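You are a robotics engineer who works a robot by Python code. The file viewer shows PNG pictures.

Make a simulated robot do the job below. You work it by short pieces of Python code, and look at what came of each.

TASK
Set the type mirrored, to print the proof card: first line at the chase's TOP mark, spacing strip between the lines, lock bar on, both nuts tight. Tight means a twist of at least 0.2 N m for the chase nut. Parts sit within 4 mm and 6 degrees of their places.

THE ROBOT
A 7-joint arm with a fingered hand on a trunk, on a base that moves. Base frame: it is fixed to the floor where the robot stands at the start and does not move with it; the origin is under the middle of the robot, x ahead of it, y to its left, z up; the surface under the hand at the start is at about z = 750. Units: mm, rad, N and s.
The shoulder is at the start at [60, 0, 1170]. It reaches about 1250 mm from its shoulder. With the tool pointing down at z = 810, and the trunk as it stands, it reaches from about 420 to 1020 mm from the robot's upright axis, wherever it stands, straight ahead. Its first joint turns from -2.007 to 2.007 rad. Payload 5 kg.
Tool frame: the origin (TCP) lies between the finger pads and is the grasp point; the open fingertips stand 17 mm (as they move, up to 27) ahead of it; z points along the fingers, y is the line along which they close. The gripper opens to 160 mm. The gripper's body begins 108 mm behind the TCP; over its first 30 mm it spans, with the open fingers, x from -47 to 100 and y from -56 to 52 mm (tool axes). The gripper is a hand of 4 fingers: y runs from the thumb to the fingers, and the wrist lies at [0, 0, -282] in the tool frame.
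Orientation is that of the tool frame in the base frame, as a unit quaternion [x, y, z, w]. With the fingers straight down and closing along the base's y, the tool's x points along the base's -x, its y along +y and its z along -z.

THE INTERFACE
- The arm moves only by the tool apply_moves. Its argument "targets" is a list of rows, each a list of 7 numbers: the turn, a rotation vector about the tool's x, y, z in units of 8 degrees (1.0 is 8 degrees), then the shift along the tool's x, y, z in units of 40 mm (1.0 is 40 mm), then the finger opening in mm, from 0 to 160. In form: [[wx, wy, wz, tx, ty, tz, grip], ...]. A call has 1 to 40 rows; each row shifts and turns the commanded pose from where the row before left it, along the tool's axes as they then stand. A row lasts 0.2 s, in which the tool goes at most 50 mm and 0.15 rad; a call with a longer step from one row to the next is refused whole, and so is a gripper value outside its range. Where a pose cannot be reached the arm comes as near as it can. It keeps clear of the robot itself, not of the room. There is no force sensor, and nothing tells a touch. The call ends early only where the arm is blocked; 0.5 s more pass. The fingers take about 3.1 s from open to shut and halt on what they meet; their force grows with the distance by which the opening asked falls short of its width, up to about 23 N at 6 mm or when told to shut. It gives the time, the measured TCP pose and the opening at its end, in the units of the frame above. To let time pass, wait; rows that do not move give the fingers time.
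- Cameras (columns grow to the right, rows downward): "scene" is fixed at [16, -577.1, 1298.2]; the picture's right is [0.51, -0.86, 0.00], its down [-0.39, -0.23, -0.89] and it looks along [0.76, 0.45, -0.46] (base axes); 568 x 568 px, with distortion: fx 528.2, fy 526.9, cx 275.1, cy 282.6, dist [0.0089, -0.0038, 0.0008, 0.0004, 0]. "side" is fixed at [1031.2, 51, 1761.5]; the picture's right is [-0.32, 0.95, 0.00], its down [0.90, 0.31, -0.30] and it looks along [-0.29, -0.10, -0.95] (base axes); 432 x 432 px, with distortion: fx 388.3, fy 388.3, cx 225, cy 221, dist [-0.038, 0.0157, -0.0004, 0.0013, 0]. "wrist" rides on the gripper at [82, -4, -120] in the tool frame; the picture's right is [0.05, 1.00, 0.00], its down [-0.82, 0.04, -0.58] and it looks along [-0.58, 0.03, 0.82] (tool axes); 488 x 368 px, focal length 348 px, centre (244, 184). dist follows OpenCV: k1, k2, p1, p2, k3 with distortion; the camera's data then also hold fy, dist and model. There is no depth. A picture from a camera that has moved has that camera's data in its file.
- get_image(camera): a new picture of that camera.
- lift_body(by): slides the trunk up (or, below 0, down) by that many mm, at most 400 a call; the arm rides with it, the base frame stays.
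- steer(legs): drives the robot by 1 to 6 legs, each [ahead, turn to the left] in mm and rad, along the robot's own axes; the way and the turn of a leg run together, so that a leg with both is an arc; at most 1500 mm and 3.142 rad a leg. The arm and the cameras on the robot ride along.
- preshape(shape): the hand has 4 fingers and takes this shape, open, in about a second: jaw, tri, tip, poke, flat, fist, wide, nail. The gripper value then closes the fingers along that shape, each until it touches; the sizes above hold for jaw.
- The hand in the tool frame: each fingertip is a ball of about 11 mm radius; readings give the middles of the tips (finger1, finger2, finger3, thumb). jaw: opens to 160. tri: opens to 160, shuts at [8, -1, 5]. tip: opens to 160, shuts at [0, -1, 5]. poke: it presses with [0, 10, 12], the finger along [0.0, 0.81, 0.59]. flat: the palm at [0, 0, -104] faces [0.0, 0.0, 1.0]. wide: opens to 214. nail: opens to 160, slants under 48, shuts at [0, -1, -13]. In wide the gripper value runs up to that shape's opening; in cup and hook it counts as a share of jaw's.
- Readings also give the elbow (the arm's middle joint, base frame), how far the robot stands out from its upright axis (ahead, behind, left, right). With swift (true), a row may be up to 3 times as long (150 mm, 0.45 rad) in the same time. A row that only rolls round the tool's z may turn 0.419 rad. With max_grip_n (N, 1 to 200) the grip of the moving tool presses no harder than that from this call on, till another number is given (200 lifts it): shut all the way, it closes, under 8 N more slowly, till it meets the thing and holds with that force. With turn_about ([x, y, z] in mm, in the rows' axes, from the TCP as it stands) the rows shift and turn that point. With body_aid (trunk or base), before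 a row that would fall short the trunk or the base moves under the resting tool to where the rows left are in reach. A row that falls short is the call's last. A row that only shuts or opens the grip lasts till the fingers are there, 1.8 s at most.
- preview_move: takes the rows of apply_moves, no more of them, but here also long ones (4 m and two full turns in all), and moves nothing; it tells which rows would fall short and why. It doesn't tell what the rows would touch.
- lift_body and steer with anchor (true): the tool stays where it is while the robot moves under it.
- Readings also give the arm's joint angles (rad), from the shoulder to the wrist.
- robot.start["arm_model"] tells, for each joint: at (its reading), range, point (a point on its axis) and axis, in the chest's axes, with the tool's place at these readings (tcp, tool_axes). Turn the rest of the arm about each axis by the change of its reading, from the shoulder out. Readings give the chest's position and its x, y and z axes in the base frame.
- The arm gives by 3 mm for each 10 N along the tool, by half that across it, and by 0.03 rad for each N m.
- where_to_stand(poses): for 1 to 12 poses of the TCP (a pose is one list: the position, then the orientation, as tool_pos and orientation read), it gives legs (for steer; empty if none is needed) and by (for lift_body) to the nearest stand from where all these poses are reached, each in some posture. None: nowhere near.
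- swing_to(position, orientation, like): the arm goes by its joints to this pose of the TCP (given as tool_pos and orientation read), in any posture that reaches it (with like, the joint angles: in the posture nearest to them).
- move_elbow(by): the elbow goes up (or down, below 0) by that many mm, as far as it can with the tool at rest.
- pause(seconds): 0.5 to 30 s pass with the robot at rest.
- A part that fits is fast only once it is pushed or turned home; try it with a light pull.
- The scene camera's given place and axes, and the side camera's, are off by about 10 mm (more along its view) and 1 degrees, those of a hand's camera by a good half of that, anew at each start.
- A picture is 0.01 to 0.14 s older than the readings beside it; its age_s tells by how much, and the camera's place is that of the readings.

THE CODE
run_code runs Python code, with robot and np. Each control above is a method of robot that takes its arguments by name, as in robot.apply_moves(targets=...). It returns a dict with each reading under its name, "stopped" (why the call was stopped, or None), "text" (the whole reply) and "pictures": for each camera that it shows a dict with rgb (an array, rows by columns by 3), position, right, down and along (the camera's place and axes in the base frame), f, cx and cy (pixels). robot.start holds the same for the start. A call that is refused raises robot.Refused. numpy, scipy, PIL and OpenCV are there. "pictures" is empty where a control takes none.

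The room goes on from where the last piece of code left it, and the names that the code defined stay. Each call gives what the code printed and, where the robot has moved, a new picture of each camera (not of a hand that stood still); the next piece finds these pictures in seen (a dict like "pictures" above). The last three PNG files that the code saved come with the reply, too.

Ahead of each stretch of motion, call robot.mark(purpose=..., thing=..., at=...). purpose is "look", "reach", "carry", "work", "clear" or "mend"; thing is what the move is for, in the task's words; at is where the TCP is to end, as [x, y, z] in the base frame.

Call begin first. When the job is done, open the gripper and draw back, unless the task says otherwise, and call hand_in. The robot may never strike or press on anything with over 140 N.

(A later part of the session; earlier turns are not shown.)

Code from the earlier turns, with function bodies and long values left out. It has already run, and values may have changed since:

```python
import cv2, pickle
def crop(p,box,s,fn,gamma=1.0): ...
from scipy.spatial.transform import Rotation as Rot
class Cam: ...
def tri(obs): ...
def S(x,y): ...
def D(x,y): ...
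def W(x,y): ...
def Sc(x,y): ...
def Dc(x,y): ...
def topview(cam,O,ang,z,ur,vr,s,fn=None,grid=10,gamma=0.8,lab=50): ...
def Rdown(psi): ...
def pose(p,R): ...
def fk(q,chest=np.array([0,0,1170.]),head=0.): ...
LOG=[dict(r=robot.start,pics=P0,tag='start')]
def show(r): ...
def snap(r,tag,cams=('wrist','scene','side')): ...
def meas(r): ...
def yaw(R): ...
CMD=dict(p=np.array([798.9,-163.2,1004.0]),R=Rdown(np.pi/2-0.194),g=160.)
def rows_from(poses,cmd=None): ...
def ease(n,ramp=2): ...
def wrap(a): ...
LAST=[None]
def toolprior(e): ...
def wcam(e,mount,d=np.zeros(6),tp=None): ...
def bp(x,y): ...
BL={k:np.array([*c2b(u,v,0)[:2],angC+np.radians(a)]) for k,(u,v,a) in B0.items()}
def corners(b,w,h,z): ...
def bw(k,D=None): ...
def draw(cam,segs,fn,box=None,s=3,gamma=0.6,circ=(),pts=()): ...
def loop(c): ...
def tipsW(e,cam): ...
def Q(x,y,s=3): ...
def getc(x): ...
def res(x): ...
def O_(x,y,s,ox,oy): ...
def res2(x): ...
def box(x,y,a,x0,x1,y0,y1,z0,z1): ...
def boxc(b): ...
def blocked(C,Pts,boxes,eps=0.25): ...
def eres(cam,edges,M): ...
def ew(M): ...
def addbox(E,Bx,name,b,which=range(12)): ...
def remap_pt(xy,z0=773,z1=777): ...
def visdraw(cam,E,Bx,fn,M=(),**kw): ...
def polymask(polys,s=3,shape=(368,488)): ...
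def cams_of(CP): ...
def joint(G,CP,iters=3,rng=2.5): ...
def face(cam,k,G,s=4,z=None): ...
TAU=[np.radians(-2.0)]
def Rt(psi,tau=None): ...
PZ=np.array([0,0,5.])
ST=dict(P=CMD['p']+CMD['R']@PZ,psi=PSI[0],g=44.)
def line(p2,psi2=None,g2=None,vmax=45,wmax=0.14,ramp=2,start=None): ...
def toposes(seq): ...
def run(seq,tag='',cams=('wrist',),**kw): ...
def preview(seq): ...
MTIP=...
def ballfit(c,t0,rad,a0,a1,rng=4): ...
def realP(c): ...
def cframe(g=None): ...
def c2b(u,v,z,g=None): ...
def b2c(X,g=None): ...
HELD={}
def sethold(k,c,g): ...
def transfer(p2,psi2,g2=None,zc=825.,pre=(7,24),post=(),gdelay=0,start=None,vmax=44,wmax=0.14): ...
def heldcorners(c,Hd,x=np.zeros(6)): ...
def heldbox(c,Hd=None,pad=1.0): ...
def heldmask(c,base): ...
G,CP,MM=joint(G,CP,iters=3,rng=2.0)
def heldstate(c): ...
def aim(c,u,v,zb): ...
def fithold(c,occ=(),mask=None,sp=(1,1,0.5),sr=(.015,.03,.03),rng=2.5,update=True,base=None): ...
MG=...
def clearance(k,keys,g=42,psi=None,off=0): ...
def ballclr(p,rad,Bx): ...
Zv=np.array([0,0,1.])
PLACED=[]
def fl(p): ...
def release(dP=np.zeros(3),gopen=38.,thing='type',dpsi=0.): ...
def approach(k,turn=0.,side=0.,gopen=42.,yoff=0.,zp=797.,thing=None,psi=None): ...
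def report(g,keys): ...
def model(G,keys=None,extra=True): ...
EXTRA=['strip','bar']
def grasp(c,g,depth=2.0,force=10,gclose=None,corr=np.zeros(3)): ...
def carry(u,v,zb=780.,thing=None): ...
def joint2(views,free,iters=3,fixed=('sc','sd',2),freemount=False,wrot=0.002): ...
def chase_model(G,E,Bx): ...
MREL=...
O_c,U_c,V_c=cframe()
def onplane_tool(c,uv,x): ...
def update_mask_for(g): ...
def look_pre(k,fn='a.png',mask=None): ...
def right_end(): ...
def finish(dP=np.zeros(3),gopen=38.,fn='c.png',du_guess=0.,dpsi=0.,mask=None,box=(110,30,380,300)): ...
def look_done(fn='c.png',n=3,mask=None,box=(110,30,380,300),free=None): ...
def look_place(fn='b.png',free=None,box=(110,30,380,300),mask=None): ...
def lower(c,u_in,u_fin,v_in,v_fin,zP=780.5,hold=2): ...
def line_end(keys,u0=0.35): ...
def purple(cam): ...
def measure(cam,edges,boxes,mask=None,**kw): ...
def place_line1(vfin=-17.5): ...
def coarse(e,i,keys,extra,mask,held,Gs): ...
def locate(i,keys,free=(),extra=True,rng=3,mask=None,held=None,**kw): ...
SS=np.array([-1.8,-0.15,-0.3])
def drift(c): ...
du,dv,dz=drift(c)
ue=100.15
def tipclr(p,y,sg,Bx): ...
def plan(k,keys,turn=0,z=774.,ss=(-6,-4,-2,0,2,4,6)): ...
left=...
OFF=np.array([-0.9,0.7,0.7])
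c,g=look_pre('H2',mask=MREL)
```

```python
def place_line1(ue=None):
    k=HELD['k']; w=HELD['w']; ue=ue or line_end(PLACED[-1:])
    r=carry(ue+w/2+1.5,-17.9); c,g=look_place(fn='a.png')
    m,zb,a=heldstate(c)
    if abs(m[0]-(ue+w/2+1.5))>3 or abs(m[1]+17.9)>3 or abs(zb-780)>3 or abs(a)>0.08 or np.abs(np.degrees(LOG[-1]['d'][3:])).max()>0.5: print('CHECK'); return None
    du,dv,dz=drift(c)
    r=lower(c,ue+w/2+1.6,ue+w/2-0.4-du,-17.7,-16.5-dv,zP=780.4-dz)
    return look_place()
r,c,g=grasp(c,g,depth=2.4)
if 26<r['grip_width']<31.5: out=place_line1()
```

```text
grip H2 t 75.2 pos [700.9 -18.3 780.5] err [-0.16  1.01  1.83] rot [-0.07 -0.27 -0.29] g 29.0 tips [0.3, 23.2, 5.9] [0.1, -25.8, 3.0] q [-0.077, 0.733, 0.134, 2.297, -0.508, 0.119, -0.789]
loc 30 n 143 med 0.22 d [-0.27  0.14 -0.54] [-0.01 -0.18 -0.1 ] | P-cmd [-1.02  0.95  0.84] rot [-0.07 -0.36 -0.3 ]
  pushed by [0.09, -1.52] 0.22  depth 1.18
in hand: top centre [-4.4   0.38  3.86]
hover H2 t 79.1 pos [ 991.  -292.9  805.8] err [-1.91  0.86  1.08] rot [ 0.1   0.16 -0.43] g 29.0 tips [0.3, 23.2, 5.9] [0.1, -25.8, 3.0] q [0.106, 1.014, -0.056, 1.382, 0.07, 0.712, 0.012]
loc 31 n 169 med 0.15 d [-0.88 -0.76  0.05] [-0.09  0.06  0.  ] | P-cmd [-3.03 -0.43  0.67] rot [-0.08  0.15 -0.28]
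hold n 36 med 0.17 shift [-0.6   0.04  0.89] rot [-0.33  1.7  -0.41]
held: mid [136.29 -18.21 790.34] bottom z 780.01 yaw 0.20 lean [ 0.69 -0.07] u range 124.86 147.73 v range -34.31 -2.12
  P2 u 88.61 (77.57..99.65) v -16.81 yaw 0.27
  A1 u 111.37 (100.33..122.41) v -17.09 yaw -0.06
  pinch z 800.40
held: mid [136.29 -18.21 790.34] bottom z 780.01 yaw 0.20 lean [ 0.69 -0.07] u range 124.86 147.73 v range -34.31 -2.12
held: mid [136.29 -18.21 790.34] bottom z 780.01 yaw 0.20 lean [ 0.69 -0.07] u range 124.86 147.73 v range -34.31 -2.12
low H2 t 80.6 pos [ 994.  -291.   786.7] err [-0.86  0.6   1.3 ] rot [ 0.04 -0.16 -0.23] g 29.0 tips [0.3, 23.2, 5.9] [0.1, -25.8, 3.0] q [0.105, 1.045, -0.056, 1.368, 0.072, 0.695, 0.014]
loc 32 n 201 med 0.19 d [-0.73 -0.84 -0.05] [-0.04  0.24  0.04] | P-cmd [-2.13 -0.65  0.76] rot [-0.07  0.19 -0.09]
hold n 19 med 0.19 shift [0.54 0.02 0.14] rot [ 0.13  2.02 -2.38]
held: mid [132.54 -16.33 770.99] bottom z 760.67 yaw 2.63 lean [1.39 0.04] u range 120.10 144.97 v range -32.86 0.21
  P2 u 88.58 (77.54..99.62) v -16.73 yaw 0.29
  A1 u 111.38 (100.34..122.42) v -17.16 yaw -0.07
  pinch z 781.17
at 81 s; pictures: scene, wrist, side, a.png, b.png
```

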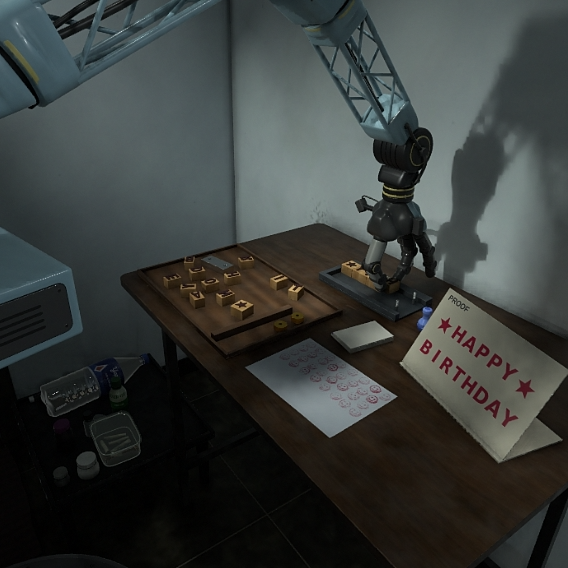

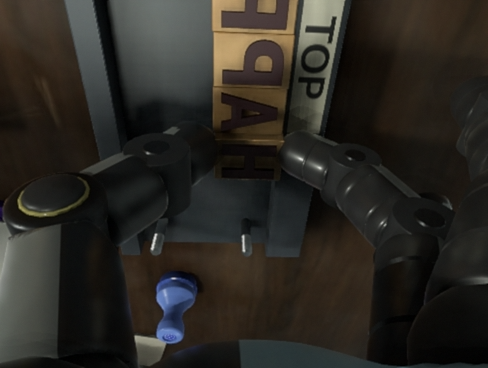

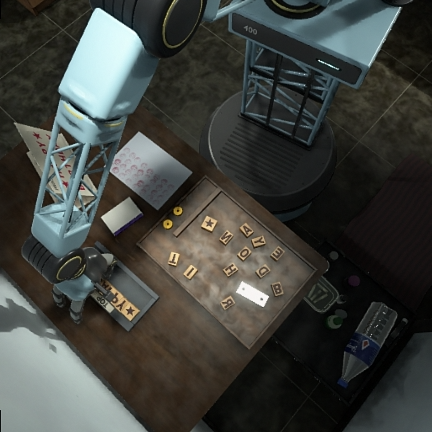

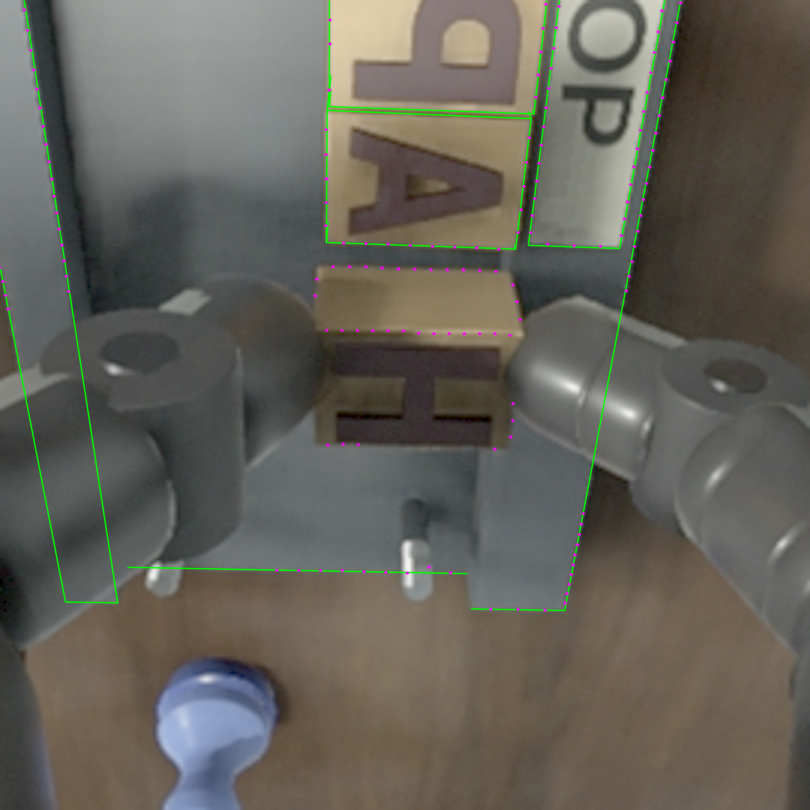

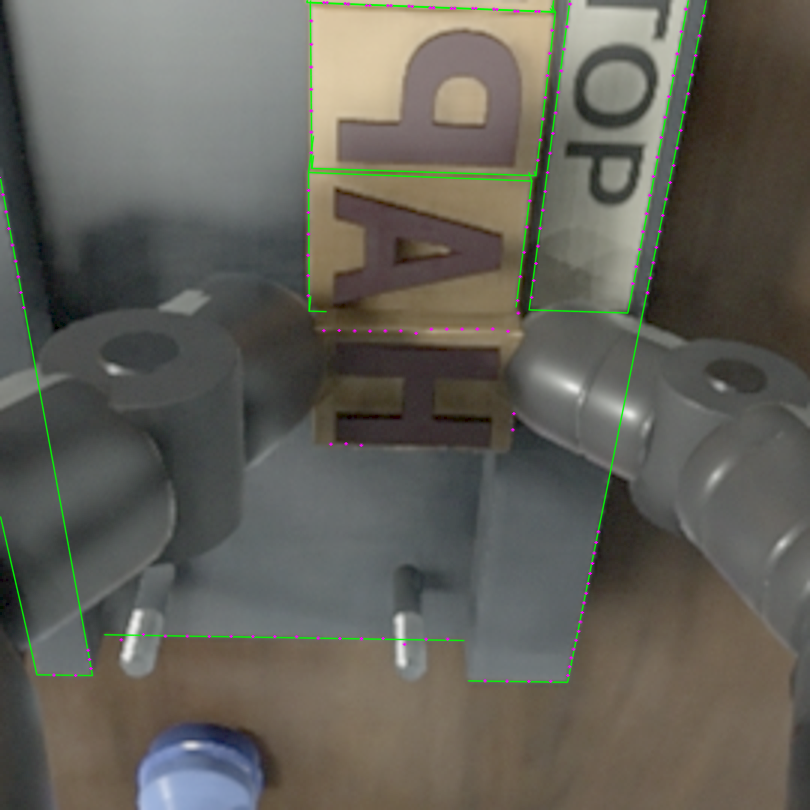

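```python
HELD.update(HELD['0']); fithold(LOG[-2]['cam']); heldstate(c if False else LOG[-1]['cam'])
c,g=finish()
if abs(b2c(np.array([G['H2x'],G['H2y'],0]))[0]-133.4)<1.2:
    r=approach('S1',gopen=37.5,yoff=0.); c,g=look_pre('S1',mask=MREL)
    print(plan('S1',[k for k in BL if k not in PLACED],ss=(0,)))
```

```text
hold n 36 med 0.17 shift [-0.6   0.04  0.89] rot [-0.33  1.7  -0.41]
held: mid [133.42 -16.31 771.11] bottom z 760.78 yaw 0.19 lean [ 0.69 -0.05] u range 121.99 144.85 v range -32.40 -0.23
release t 82.1 pos [ 994.1 -291.   786.5] err [-0.76  0.6   1.1 ] rot [ 0.04 -0.16 -0.13] g 38.4 tips [0.7, 29.3, 6.3] [-0.3, -30.6, 3.9] q [0.105, 1.045, -0.056, 1.368, 0.072, 0.695, 0.014]
loc 33 n 187 med 0.18 d [-0.8  -1.11 -0.14] [0.04 0.16 0.03] | P-cmd [-2.1  -0.92  0.54] rot [ 0.01  0.1  -0.05]
  P2 u 88.57 (77.53..99.61) v -16.70 yaw 0.29
  A1 u 111.37 (100.33..122.41) v -17.10 yaw 0.05
  H2 u 132.51 (121.47..143.55) v -16.31 yaw 0.50
pre S1 t 85.4 pos [755.2 -74.3 802.8] err [-0.4   2.54  1.5 ] rot [-0.19 -0.14 -0.38] g 38.5 tips [0.0, 29.9, 5.7] [-0.3, -30.6, 3.9] q [-0.4, 0.747, -0.319, 2.162, 0.604, 0.314, 1.112]
loc 34 n 190 med 0.15 d [ 0.37  0.16 -0.19] [ 0.59  0.35 -0.09] | P-cmd [-0.36  1.59  1.15] rot [ 0.48  0.31 -0.36]
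  moved by [0.62, 0.13] 0.22
[(0, [2.5, 2.5, 2.75, 2.6])]
at 85 s; pictures: scene, wrist, side, c.png, a.png
```

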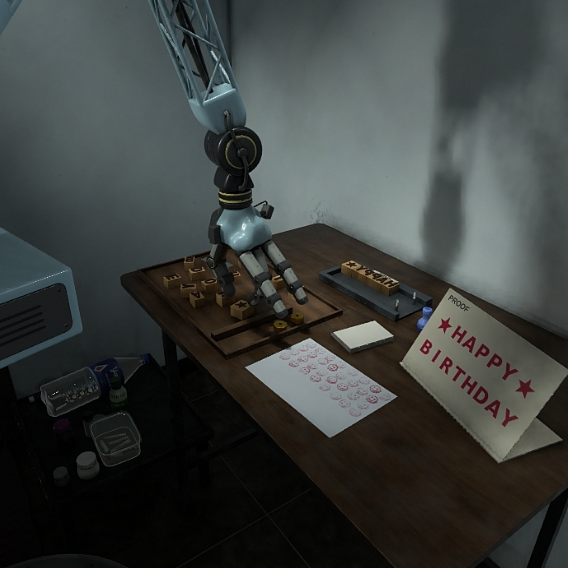

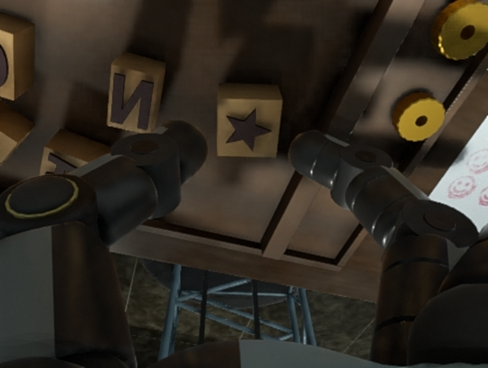

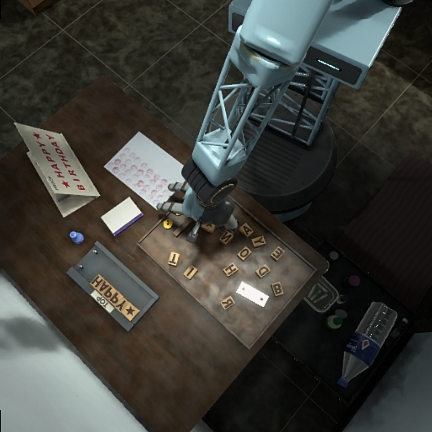

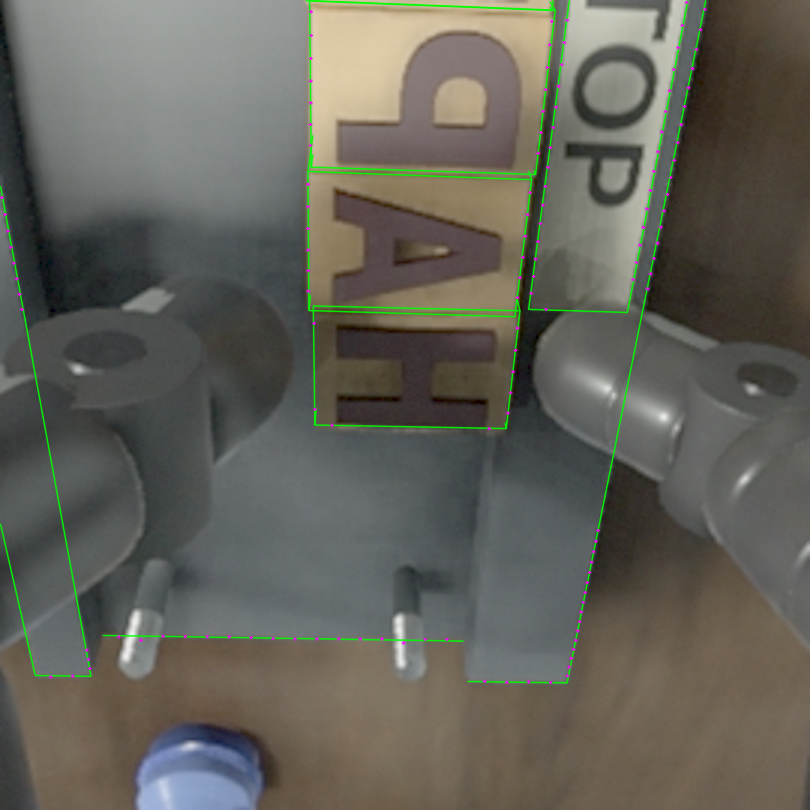

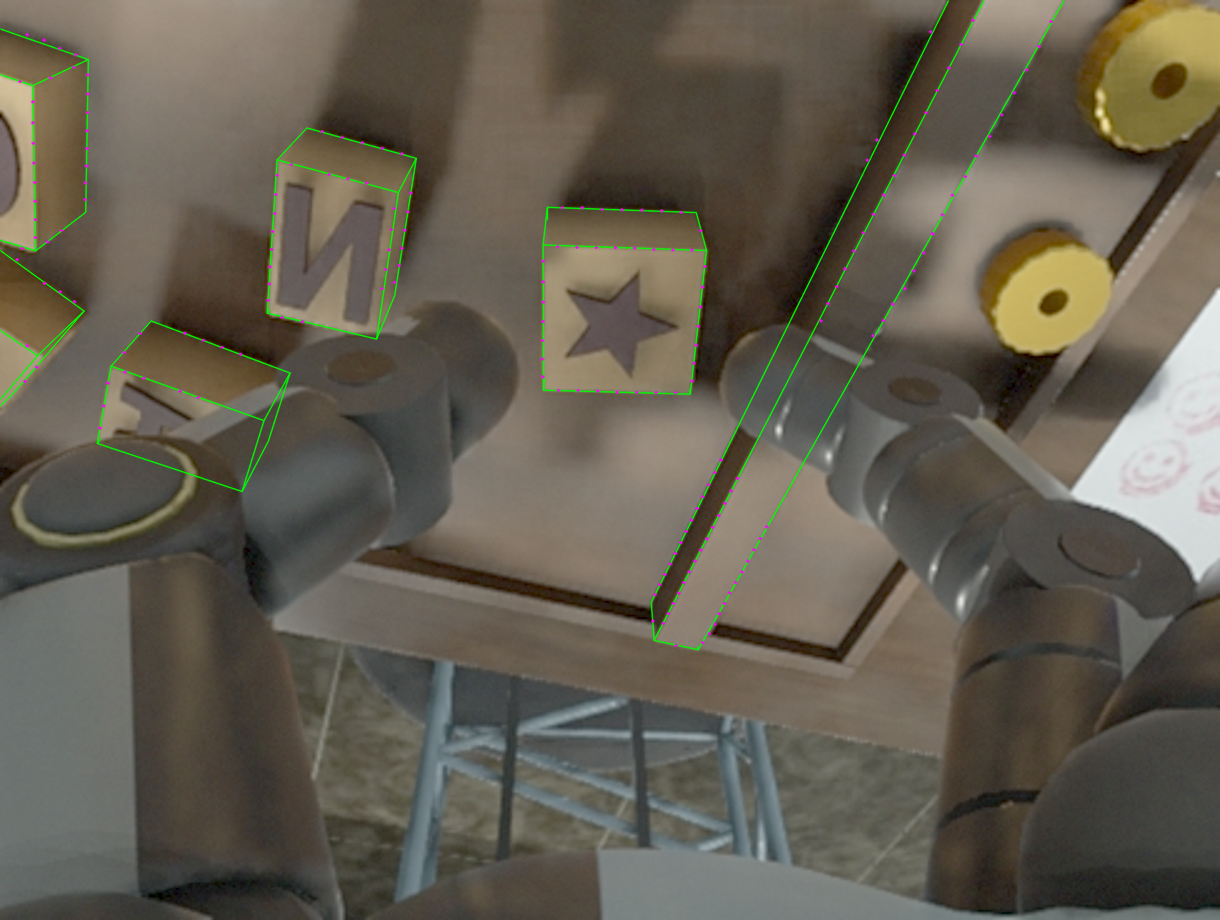

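```python
G['H2x'],G['H2y']=c2b(133.45,-16.31,0)[:2]
def look_place(fn='b.png',free=None,box=(110,30,380,300),mask=None,refit=True):
    i=len(LOG)-1; free=PLACED[-2:] if free is None else free; mask=MG if mask is None else mask; ex=[e for e in('strip','bar') if e not in EXTRA and e!=HELD.get('k')]
    c,g=locate(i,PLACED,[],soft=[k+q for k in free for q in 'xya']+[e[0]+q for e in ex for q in 'xya'],extra=ex,mask=mask,held=heldbox,rng=4)
    E,Bx=model(g,PLACED,ex); Eh,Mh=fithold(c,Bx,mask=mask,update=refit); heldstate(c); report(g,free); print('  pinch z %.2f'%realP(c)[2])
    if not refit:
        a=LOG[i-1]['pics']['wrist']['rgb'][135:165,222:272].astype(np.float32); b=c.rgb[130:170,217:277].astype(np.float32)
        up=lambda z: cv2.resize(z,None,fx=4,fy=4,interpolation=cv2.INTER_CUBIC); s=cv2.matchTemplate(up(b),up(a),cv2.TM_CCOEFF_NORMED); y_,x_=np.unravel_index(s.argmax(),s.shape); print('  in-hand picture shift px',x_/4-5,y_/4-5,round(float(s.max()),2))
    visdraw(c,E,Bx+heldbox(c,pad=0),fn,LOG[i]['M']+Mh,gamma=0.5,box=box,s=3)
    return c,g
def place_line1(ue=None):
    k=HELD['k']; w=HELD['w']; ue=ue or line_end(PLACED[-1:])
    r=carry(ue+w/2+1.5,-17.9); c,g=look_place(fn='a.png')
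    m,zb,a=heldstate(c)
    if abs(m[0]-(ue+w/2+1.5))>3 or abs(m[1]+17.9)>3 or abs(zb-780)>3 or abs(a)>0.08 or np.abs(np.degrees(LOG[-1]['d'][3:])).max()>0.5: print('CHECK'); return None
    du,dv,dz=drift(c)
    r=lower(c,ue+w/2+1.6,ue+w/2-0.4-du,-17.7,-16.5-dv,zP=780.2-dz)
    return look_place(refit=False)
r,c,g=grasp(c,g,depth=2.4)
if 26<r['grip_width']<31.5: out=place_line1()
```

```text
grip S1 t 87.8 pos [755.7 -76.6 776.6] err [ 0.03  1.   -0.54] rot [-0.18  0.1  -0.38] g 29.2 tips [-0.2, 24.7, 6.4] [0.1, -25.6, 3.5] q [-0.361, 0.792, -0.276, 2.149, 0.62, 0.272, 1.082]
loc 35 n 159 med 0.2 d [ 0.42  0.34 -0.  ] [ 0.54  0.24 -0.1 ] | P-cmd [-0.11  0.83  0.2 ] rot [ 0.4   0.28 -0.34]
  pushed by [-0.47, -0.44] 0.24  depth 3.34
in hand: top centre [-0.78 -0.11  1.66]
hover S1 t 91.1 pos [ 979.2 -323.   802.6] err [-2.31 -0.18  0.06] rot [ 0.08  0.   -0.56] g 29.2 tips [-0.2, 24.7, 6.4] [0.1, -25.6, 3.5] q [0.145, 1.016, -0.061, 1.386, 0.079, 0.707, -0.028]
loc 36 n 159 med 0.18 d [-0.6  -0.82 -0.08] [ 0.33  0.02 -0.1 ] | P-cmd [-3.07 -1.23  0.29] rot [ 0.38  0.03 -0.52]
hold n 48 med 0.15 shift [ 0.57 -0.04 -0.06] rot [ 0.15 -0.66  0.19]
held: mid [163.84 -18.18 790.88] bottom z 780.54 yaw -0.74 lean [ 0.   -0.01] u range 147.06 180.62 v range -34.43 -1.94
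  A1 u 111.28 (100.24..122.32) v -17.19 yaw 1.51
  H2 u 133.36 (122.32..144.40) v -16.39 yaw 1.14
  pinch z 797.83
held: mid [163.84 -18.18 790.88] bottom z 780.54 yaw -0.74 lean [ 0.   -0.01] u range 147.06 180.62 v range -34.43 -1.94
held: mid [163.84 -18.18 790.88] bottom z 780.54 yaw -0.74 lean [ 0.   -0.01] u range 147.06 180.62 v range -34.43 -1.94
low S1 t 92.5 pos [ 981.1 -322.   785.9] err [-2.28 -0.73  0.58] rot [ 0.12 -0.09 -0.31] g 29.2 tips [-0.2, 24.7, 6.4] [0.1, -25.6, 3.5] q [0.145, 1.044, -0.056, 1.374, 0.075, 0.691, -0.04]
loc 37 n 185 med 0.16 d [-0.22 -0.3  -0.6 ] [ 0.21  0.04 -0.02] | P-cmd [-2.73 -0.83  0.05] rot [ 0.24  0.02 -0.24]
hold n 35 med 0.12 shift [ 0.19  0.02 -0.63] rot [ 0.1  -0.3  -0.09]
held: mid [161.21 -16.86 773.43] bottom z 763.09 yaw 0.28 lean [-0.04 -0.04] u range 144.54 177.88 v range -32.99 -0.74
  A1 u 111.69 (100.65..122.73) v -17.17 yaw 0.48
  H2 u 133.78 (122.74..144.82) v -16.36 yaw 0.56
  pinch z 780.37
  in-hand picture shift px 0.0 0.0 1.0
at 93 s; pictures: scene, wrist, side, a.png, b.png
```

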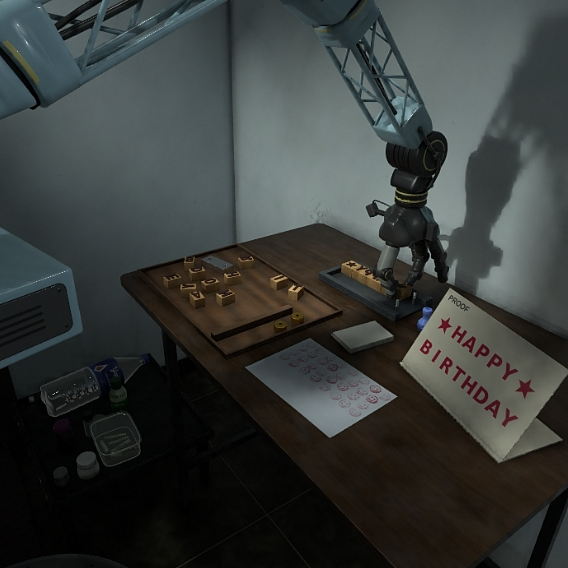

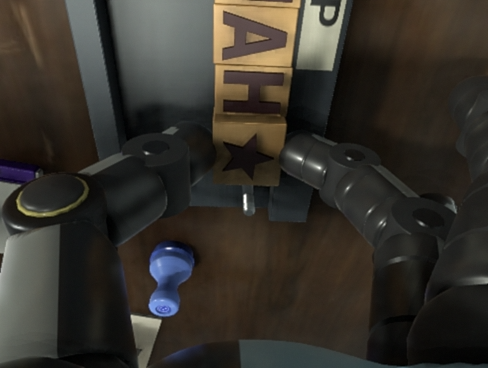

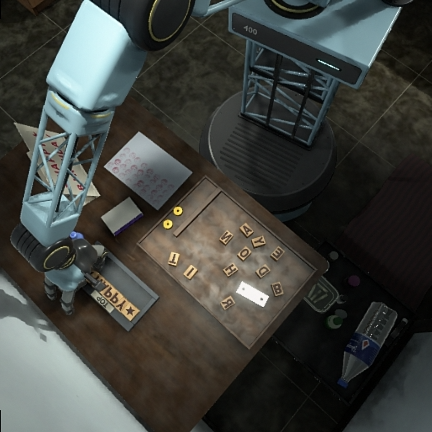

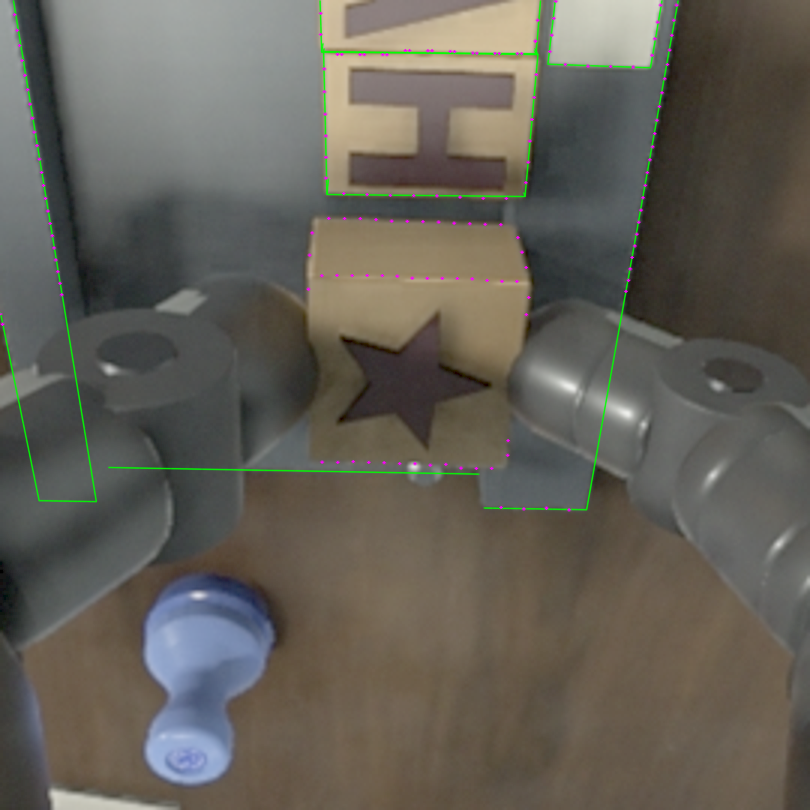

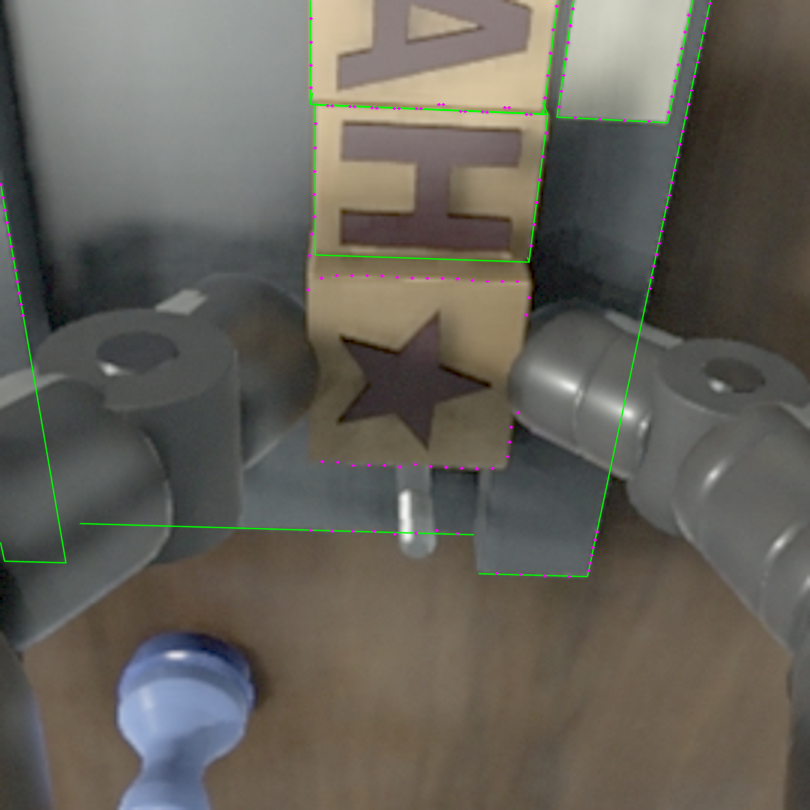

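```python
c,g=finish(-0.3*U_c)
ST['tau']=TAU[0]
def toposes(seq):
    out=[]
    for s in seq:
        R=Rt(s[1],s[3] if len(s)>3 else ST['tau']); out.append((s[0]-R@PZ,R,s[2]))
    return out
def run(seq,tag='',cams=('wrist',),quiet=False,**kw):
    r=None
    for i in range(0,len(seq),40):
        part=seq[i:i+40]; ps=toposes(part)
        r=robot.apply_moves(targets=rows_from(ps),**kw)
        CMD.update(p=ps[-1][0].copy(),R=ps[-1][1],g=ps[-1][2]); ST.update(P=np.array(part[-1][0],float),psi=part[-1][1],g=part[-1][2])
        if len(part[-1])>3: ST['tau']=part[-1][3]
        if r['stopped']: print('STOPPED',r['text']); break
    p,R=meas(r); LAST[0]=r
    if not quiet: print(tag,'t',r['time_s'],'pos',p,'err',p-CMD['p'],'rot',np.degrees(Rot.from_matrix(R@CMD['R'].T).as_rotvec()),'g',r['grip_width'],'tips',r['fingertips'][1],r['fingertips'][3],'q7',r['joint angles'][6])
    if cams: snap(r,tag,cams); LOG[-1]['cmd']=(CMD['p'].copy(),CMD['R'].copy(),CMD['g'])
    return r
G['sa']=wrap(G['sa']+np.pi) if abs(wrap(G['sa']))<1.5 else G['sa']   # finger on the strip's +y side
psi=wrap(G['sa']+np.pi/2); print(np.degrees([G['sa'],psi]),G['sx'],G['sy'])
if abs(b2c(np.array([G['S1x'],G['S1y'],0]))[0]-161)<1.2:
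    robot.mark(purpose='reach',thing='spacing strip',at=fl([G['sx'],G['sy'],774]))
    seq=transfer(np.array([G['sx'],G['sy'],792])-OFF,psi,23.,zc=820,pre=(8,26)); print(preview(seq)[:40])
    r=run(seq,'pre strip')
    draw(Cam(LOG[-1]['pics']['wrist']),[],'a.png',gamma=.5)
```

```text
release t 94.4 pos [ 981.1 -322.   786.1] err [-2.4  -1.01  0.78] rot [ 0.03 -0.15 -0.31] g 37.3 tips [1.0, 29.2, 5.6] [0.2, -30.3, 4.4] q [0.145, 1.044, -0.056, 1.374, 0.075, 0.691, -0.04]
loc 38 n 205 med 0.16 d [-0.26 -0.34 -0.59] [ 0.27  0.09 -0.03] | P-cmd [-2.83 -1.07  0.2 ] rot [ 0.27  0.03 -0.25]
  A1 u 111.61 (100.57..122.65) v -17.16 yaw 0.33
  H2 u 133.72 (122.68..144.76) v -16.36 yaw -0.22
  S1 u 161.02 (144.45..177.59) v -16.69 yaw 0.25
[ 156.18 -113.82] 730.9045078010904 -118.06548330655228
every row is in reach
fingertips at the 
pre strip t 98.1 pos [ 732.3 -115.4  797.3] err [0.43 3.21 1.  ] rot [-0.26 -0.14 -0.44] g 22.8 tips [0.5, 22.3, 6.5] [-1.1, -24.4, 4.2] q7 1.208
at 98 s; pictures: scene, wrist, side, c.png, a.png
```

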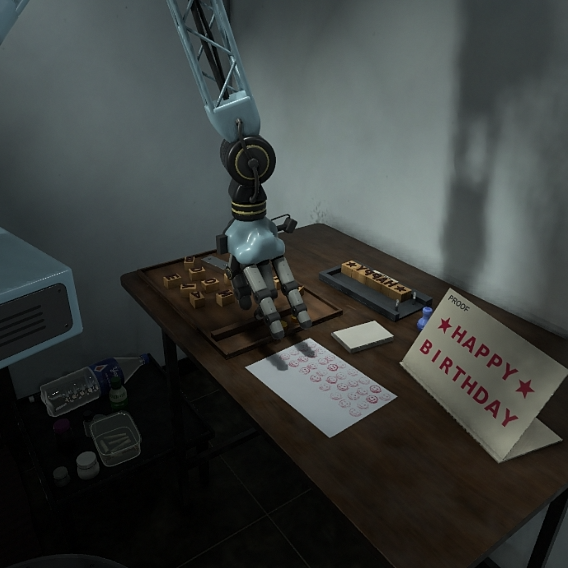

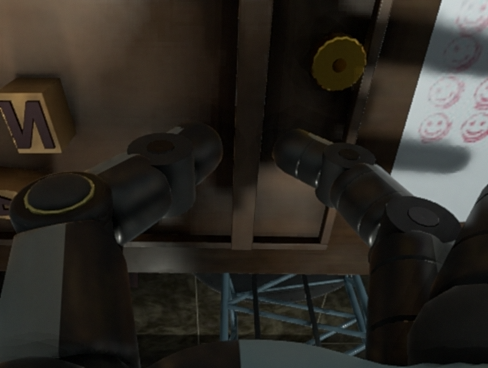

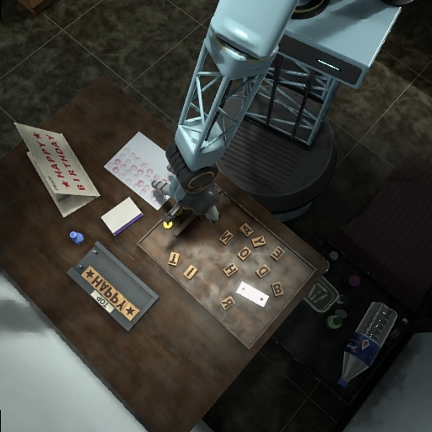

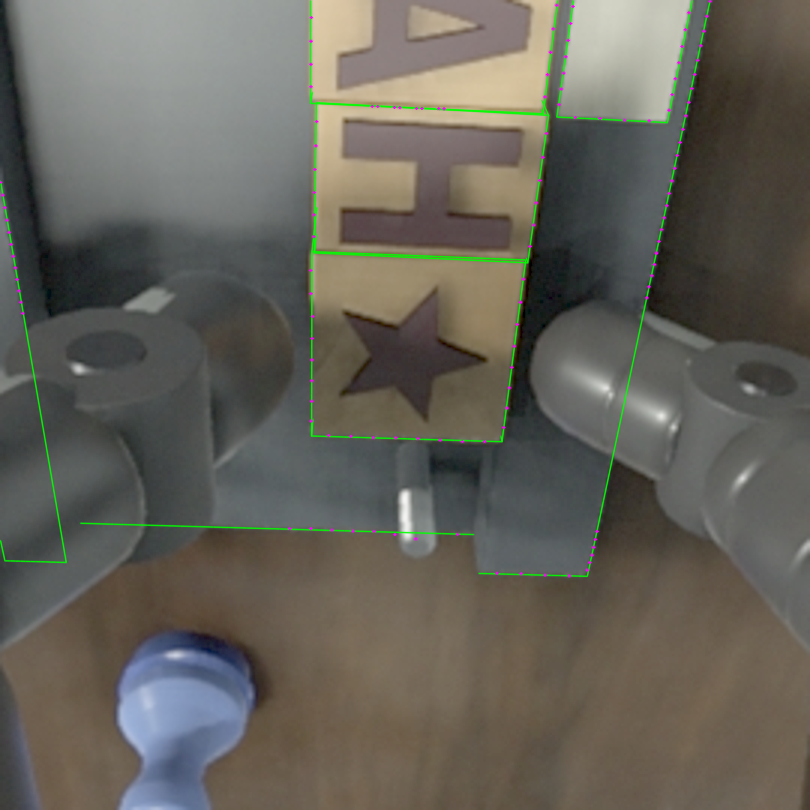

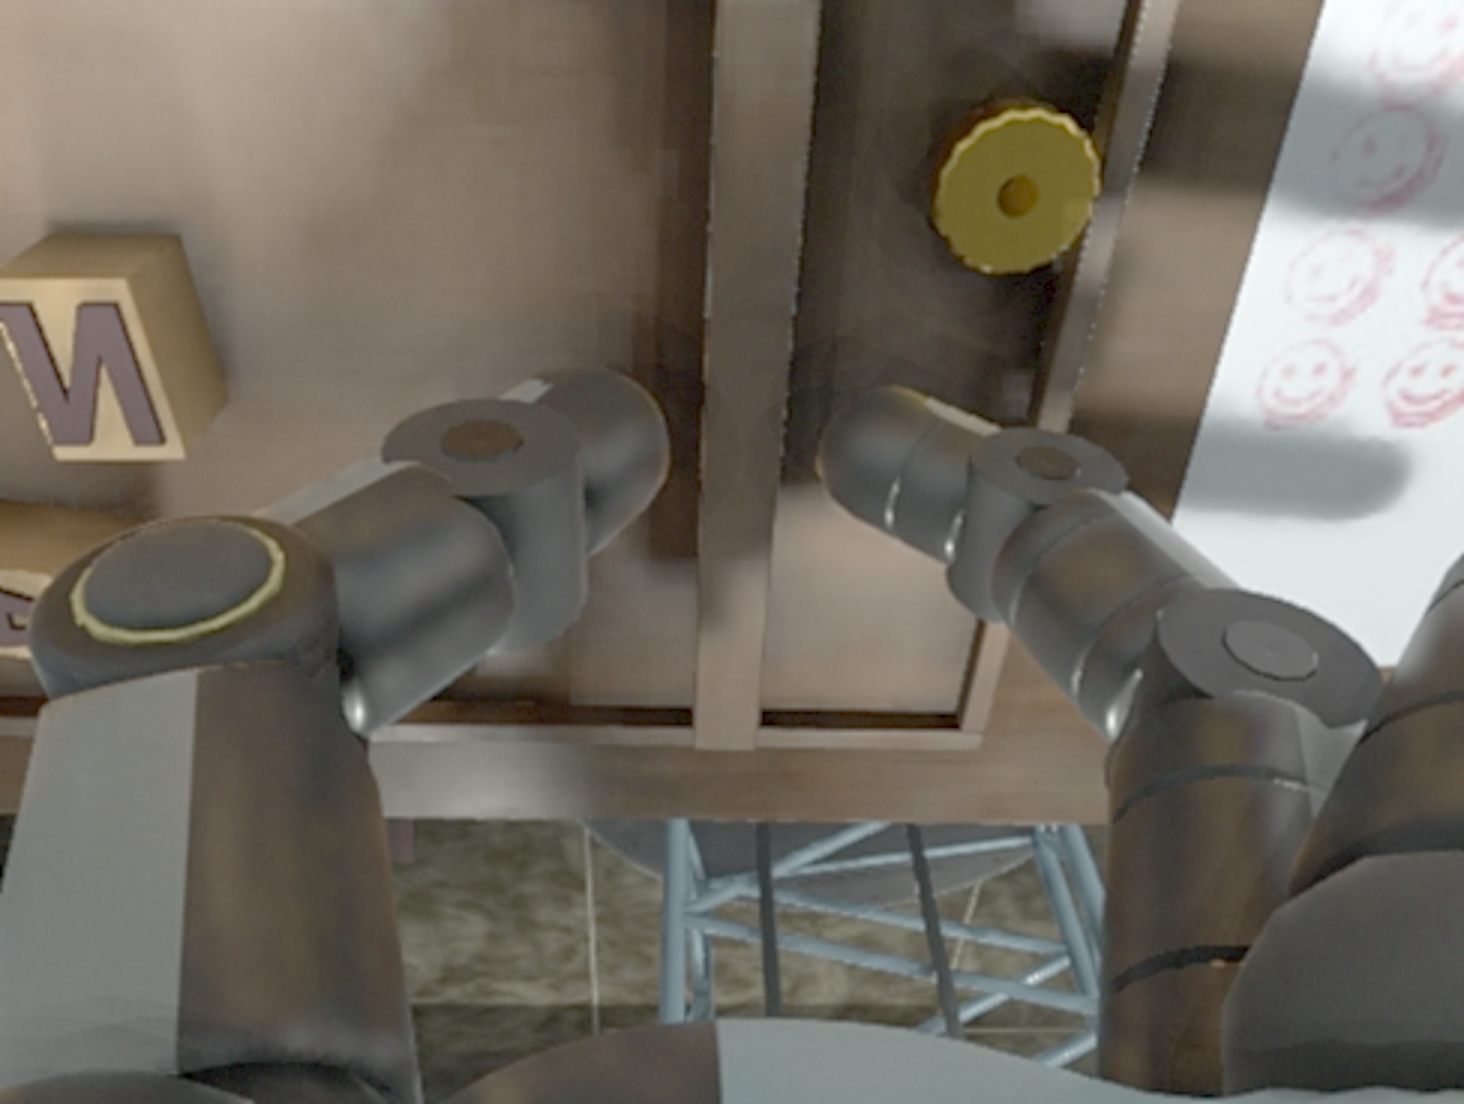

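```python
MS=polymask([[(0,540),(200,520),(320,430),(440,380),(560,355),(650,380),(690,440),(680,520),(620,640),(380,760),(430,1104),(0,1104)],
 [(800,460),(830,400),(900,375),(1170,450),(1290,590),(1400,610),(1464,520),(1464,1104),(1080,1104),(1080,760),(920,590),(810,520)],[(400,1104),(500,1050),(700,1010),(1000,1040),(1150,1104)]])
i=len(LOG)-1; keys=[q for q in BL if q not in PLACED]
c,g=locate(i,keys,[],mask=MS,extra=EXTRA,soft=['sx','sy','sa','Nx','Ny','Na'])
views={9:(['T'],['strip'],MTIP,[]),10:(['T'],['strip'],MG,[]),24:(['I','N','O','H1'],['strip'],MREL,[]),29:(['N','O'],['strip'],MREL,[]),30:(['N','O'],['strip'],MG,[]),34:(['N','O'],['strip'],MREL,[]),35:(['N','O'],['strip'],MG,[]),i:(['N'],['strip'],MS,[]),4:(['I','N','O','A2'],['strip'],MTIP,[]),3:(['I','N','O','T'],['strip'],LOG[3]['mask'],[])}
for j in (3,4): LOG[j]['d']=CP[j].copy()
g2,cc,x2=joint2(views,['sx','sy','sa','sL','sW','sz','Tx','Ty','Ta','Nx','Ny','Na','Ox','Oy','Oa','Ix','Iy','Ia'],fixed=())
G.update(g2); c=cc[i]; LOG[i]['cam']=c
E,Bx=model(G,keys,EXTRA); visdraw(c,E,Bx,'a.png',gamma=.5,s=2.5); print(realP(c)-ST['P'], c.tool[1].T@(np.array([G['sx'],G['sy'],G['sz']])-c.tool[0]))
```

```text
loc 39 n 80 med 0.15 d [ 0.4   0.24 -0.2 ] [0.09 0.01 0.01] | P-cmd [-0.25  1.79  0.71] rot [-0.06 -0.03 -0.31]
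{'sx': (730.9, 731.01), 'sy': (-118.07, -118.68), 'sa': (2.73, 2.72), 'sL': (177.52, 177.39), 'sW': (13.35, 13.59), 'sz': (769.86, 770.01), 'Tx': (872.47, 872.53), 'Ty': (-136.7, -136.1), 'Ta': (0.08, 0.07), 'Nx': (776.38, 776.18), 'Ny': (-21.05, -21.37), 'Na': (-0.38, -0.38), 'Ox': (802.65, 802.36), 'Oy': (37.83, 37.2), 'Oa': (-0.46, -0.45), 'Ix': (893.15, 893.21), 'Iy': (-80.37, -80.09), 'Ia': (-0.36, -0.36)}
9 [-1.2  -0.27 -0.16] [ 0.02  0.25 -0.09] med 0.11 {'cheB': -0.1, 'chfe': -0.1, 'chiB': 0.2, 'choB': -0.0}
10 [-0.71  0.09 -0.59] [0.04 0.09 0.01] med 0.11 {'cheB': -0.0, 'chfe': -0.0, 'chiB': 0.1, 'choB': -0.0}
24 [ 0.37  0.48 -0.49] [ 0.23 -0.01 -0.05] med 0.21 {}
29 [-0.59  0.09 -0.2 ] [-0.02  0.01 -0.1 ] med 0.12 {}
30 [-0.32  0.29 -0.2 ] [ 0.02  0.01 -0.07] med 0.13 {}
34 [-0.02  0.24 -0.13] [0.02 0.06 0.02] med 0.18 {}
35 [0.24 0.16 0.15] [0.06 0.   0.01] med 0.23 {}
39 [ 0.44 -0.19 -0.3 ] [0.02 0.02 0.12] med 0.14 {}
4 [-0.05 -0.    0.07] [ 0.14  0.1  -0.07] med 0.19 {}
3 [ 0.46 -0.33  0.51] [ 0.05  0.11 -0.05] med 0.19 {}
mount [  0.31  -0.65 -15.41] [ 0.43 -0.6  -0.08]
[-0.21  1.36  0.62] [-0.04  0.59 26.95]
at 98 s; pictures: a.png
```

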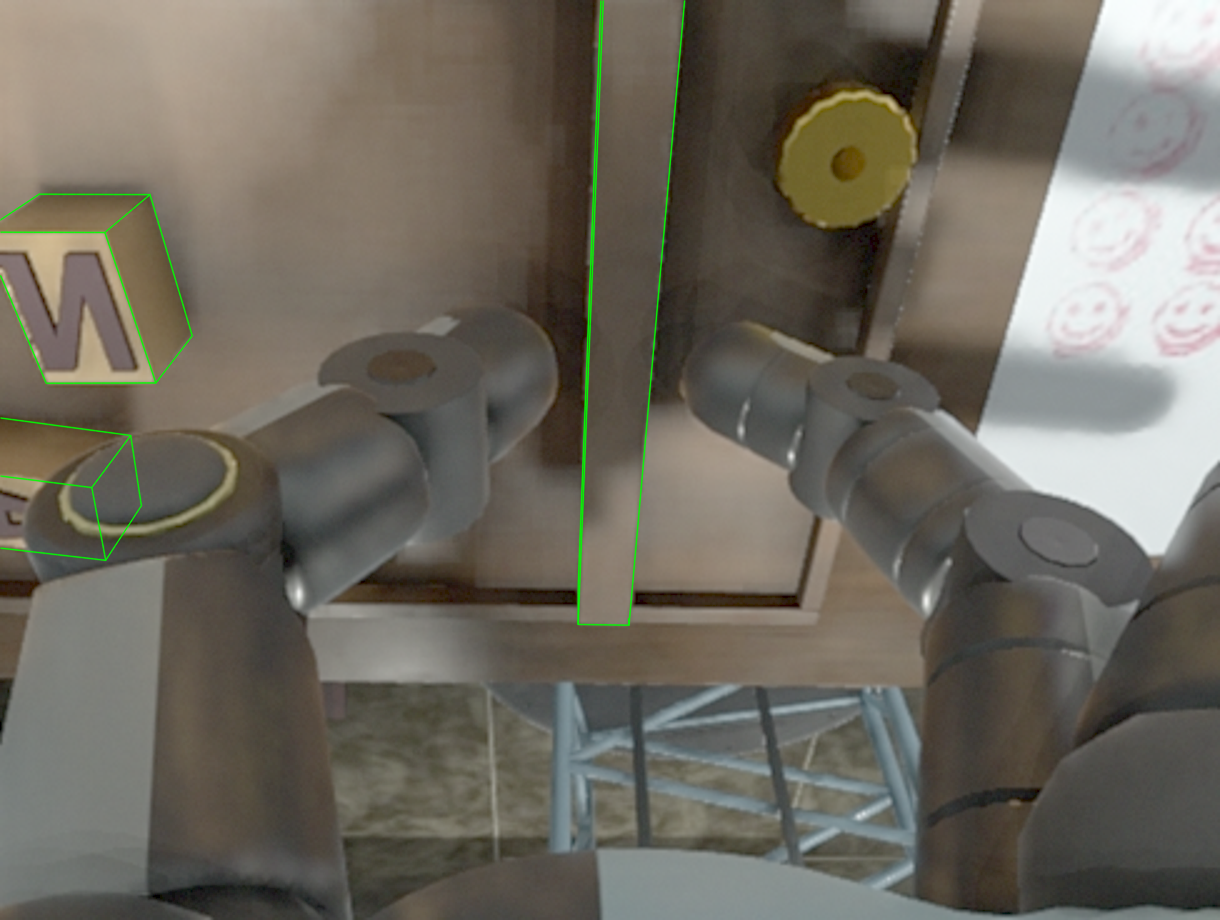

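```python
off=realP(c)-ST['P']; tgt=np.array([G['sx'],G['sy'],G['sz']-1.7])-off+np.array([0,0.3,0]); psi=ST['psi']+wrap(G['sa']+np.pi/2-yaw(c.tool[1])); dz=ST['P'][2]-tgt[2]
seq=[(tgt+Zv*dz*f,psi,23.) for f in (0.75,0.38,0.1,0)]+[(tgt,psi,5.)]
r=run(seq,'grip strip',max_grip_n=12)
MS2=polymask([[(0,540),(200,520),(320,430),(440,380),(590,355),(680,380),(715,440),(705,520),(660,640),(420,760),(460,1104),(0,1104)],
 [(775,460),(800,400),(860,375),(1130,450),(1290,590),(1400,610),(1464,520),(1464,1104),(1050,1104),(1050,760),(880,590),(780,520)],[(400,1104),(500,1050),(700,1010),(1000,1040),(1150,1104)]])
i=len(LOG)-1; c,g=locate(i,keys,['sx','sy','sa'],mask=MS2,extra=EXTRA)
print([round(float(g[k]-G[k]),3) for k in('sx','sy','sa')],'depth',G['sz']-realP(c)[2])
def sethold2(k,c,x,y,a,zt,w,h,H):
    p,R=c.tool; HELD.clear(); HELD.update(k=k,t=R.T@(np.array([x,y,zt])-p),R=R.T@Rot.from_euler('z',a).as_matrix(),w=w,h=h,H=H); HELD['0']=dict(HELD); print('in hand',HELD['t'])
sethold2('strip',c,g['sx'],g['sy'],g['sa'],G['sz'],G['sL'],G['sW'],G['sz']-G['zf'])
E,Bx=model(g,keys,EXTRA); visdraw(c,E,Bx,'a.png',LOG[i]['M'],gamma=.5,s=2.5)
```

```text
grip strip t 100.6 pos [ 731.8 -119.2  773.2] err [0.51 0.38 0.52] rot [-0.1   0.06 -0.57] g 11.4 tips [-0.5, 15.5, 6.2] [0.0, -16.9, 3.0] q7 1.18
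loc 40 n 64 med 0.16 d [-0.04  0.68 -0.08] [0.09 0.05 0.05] | P-cmd [-0.54  0.91  0.69] rot [ 0.01  0.07 -0.34]
[-1.273, 0.296, -0.003] depth 1.631595257539857
in hand [-1.05  0.03  3.37]
at 101 s; pictures: scene, wrist, side, a.png
```

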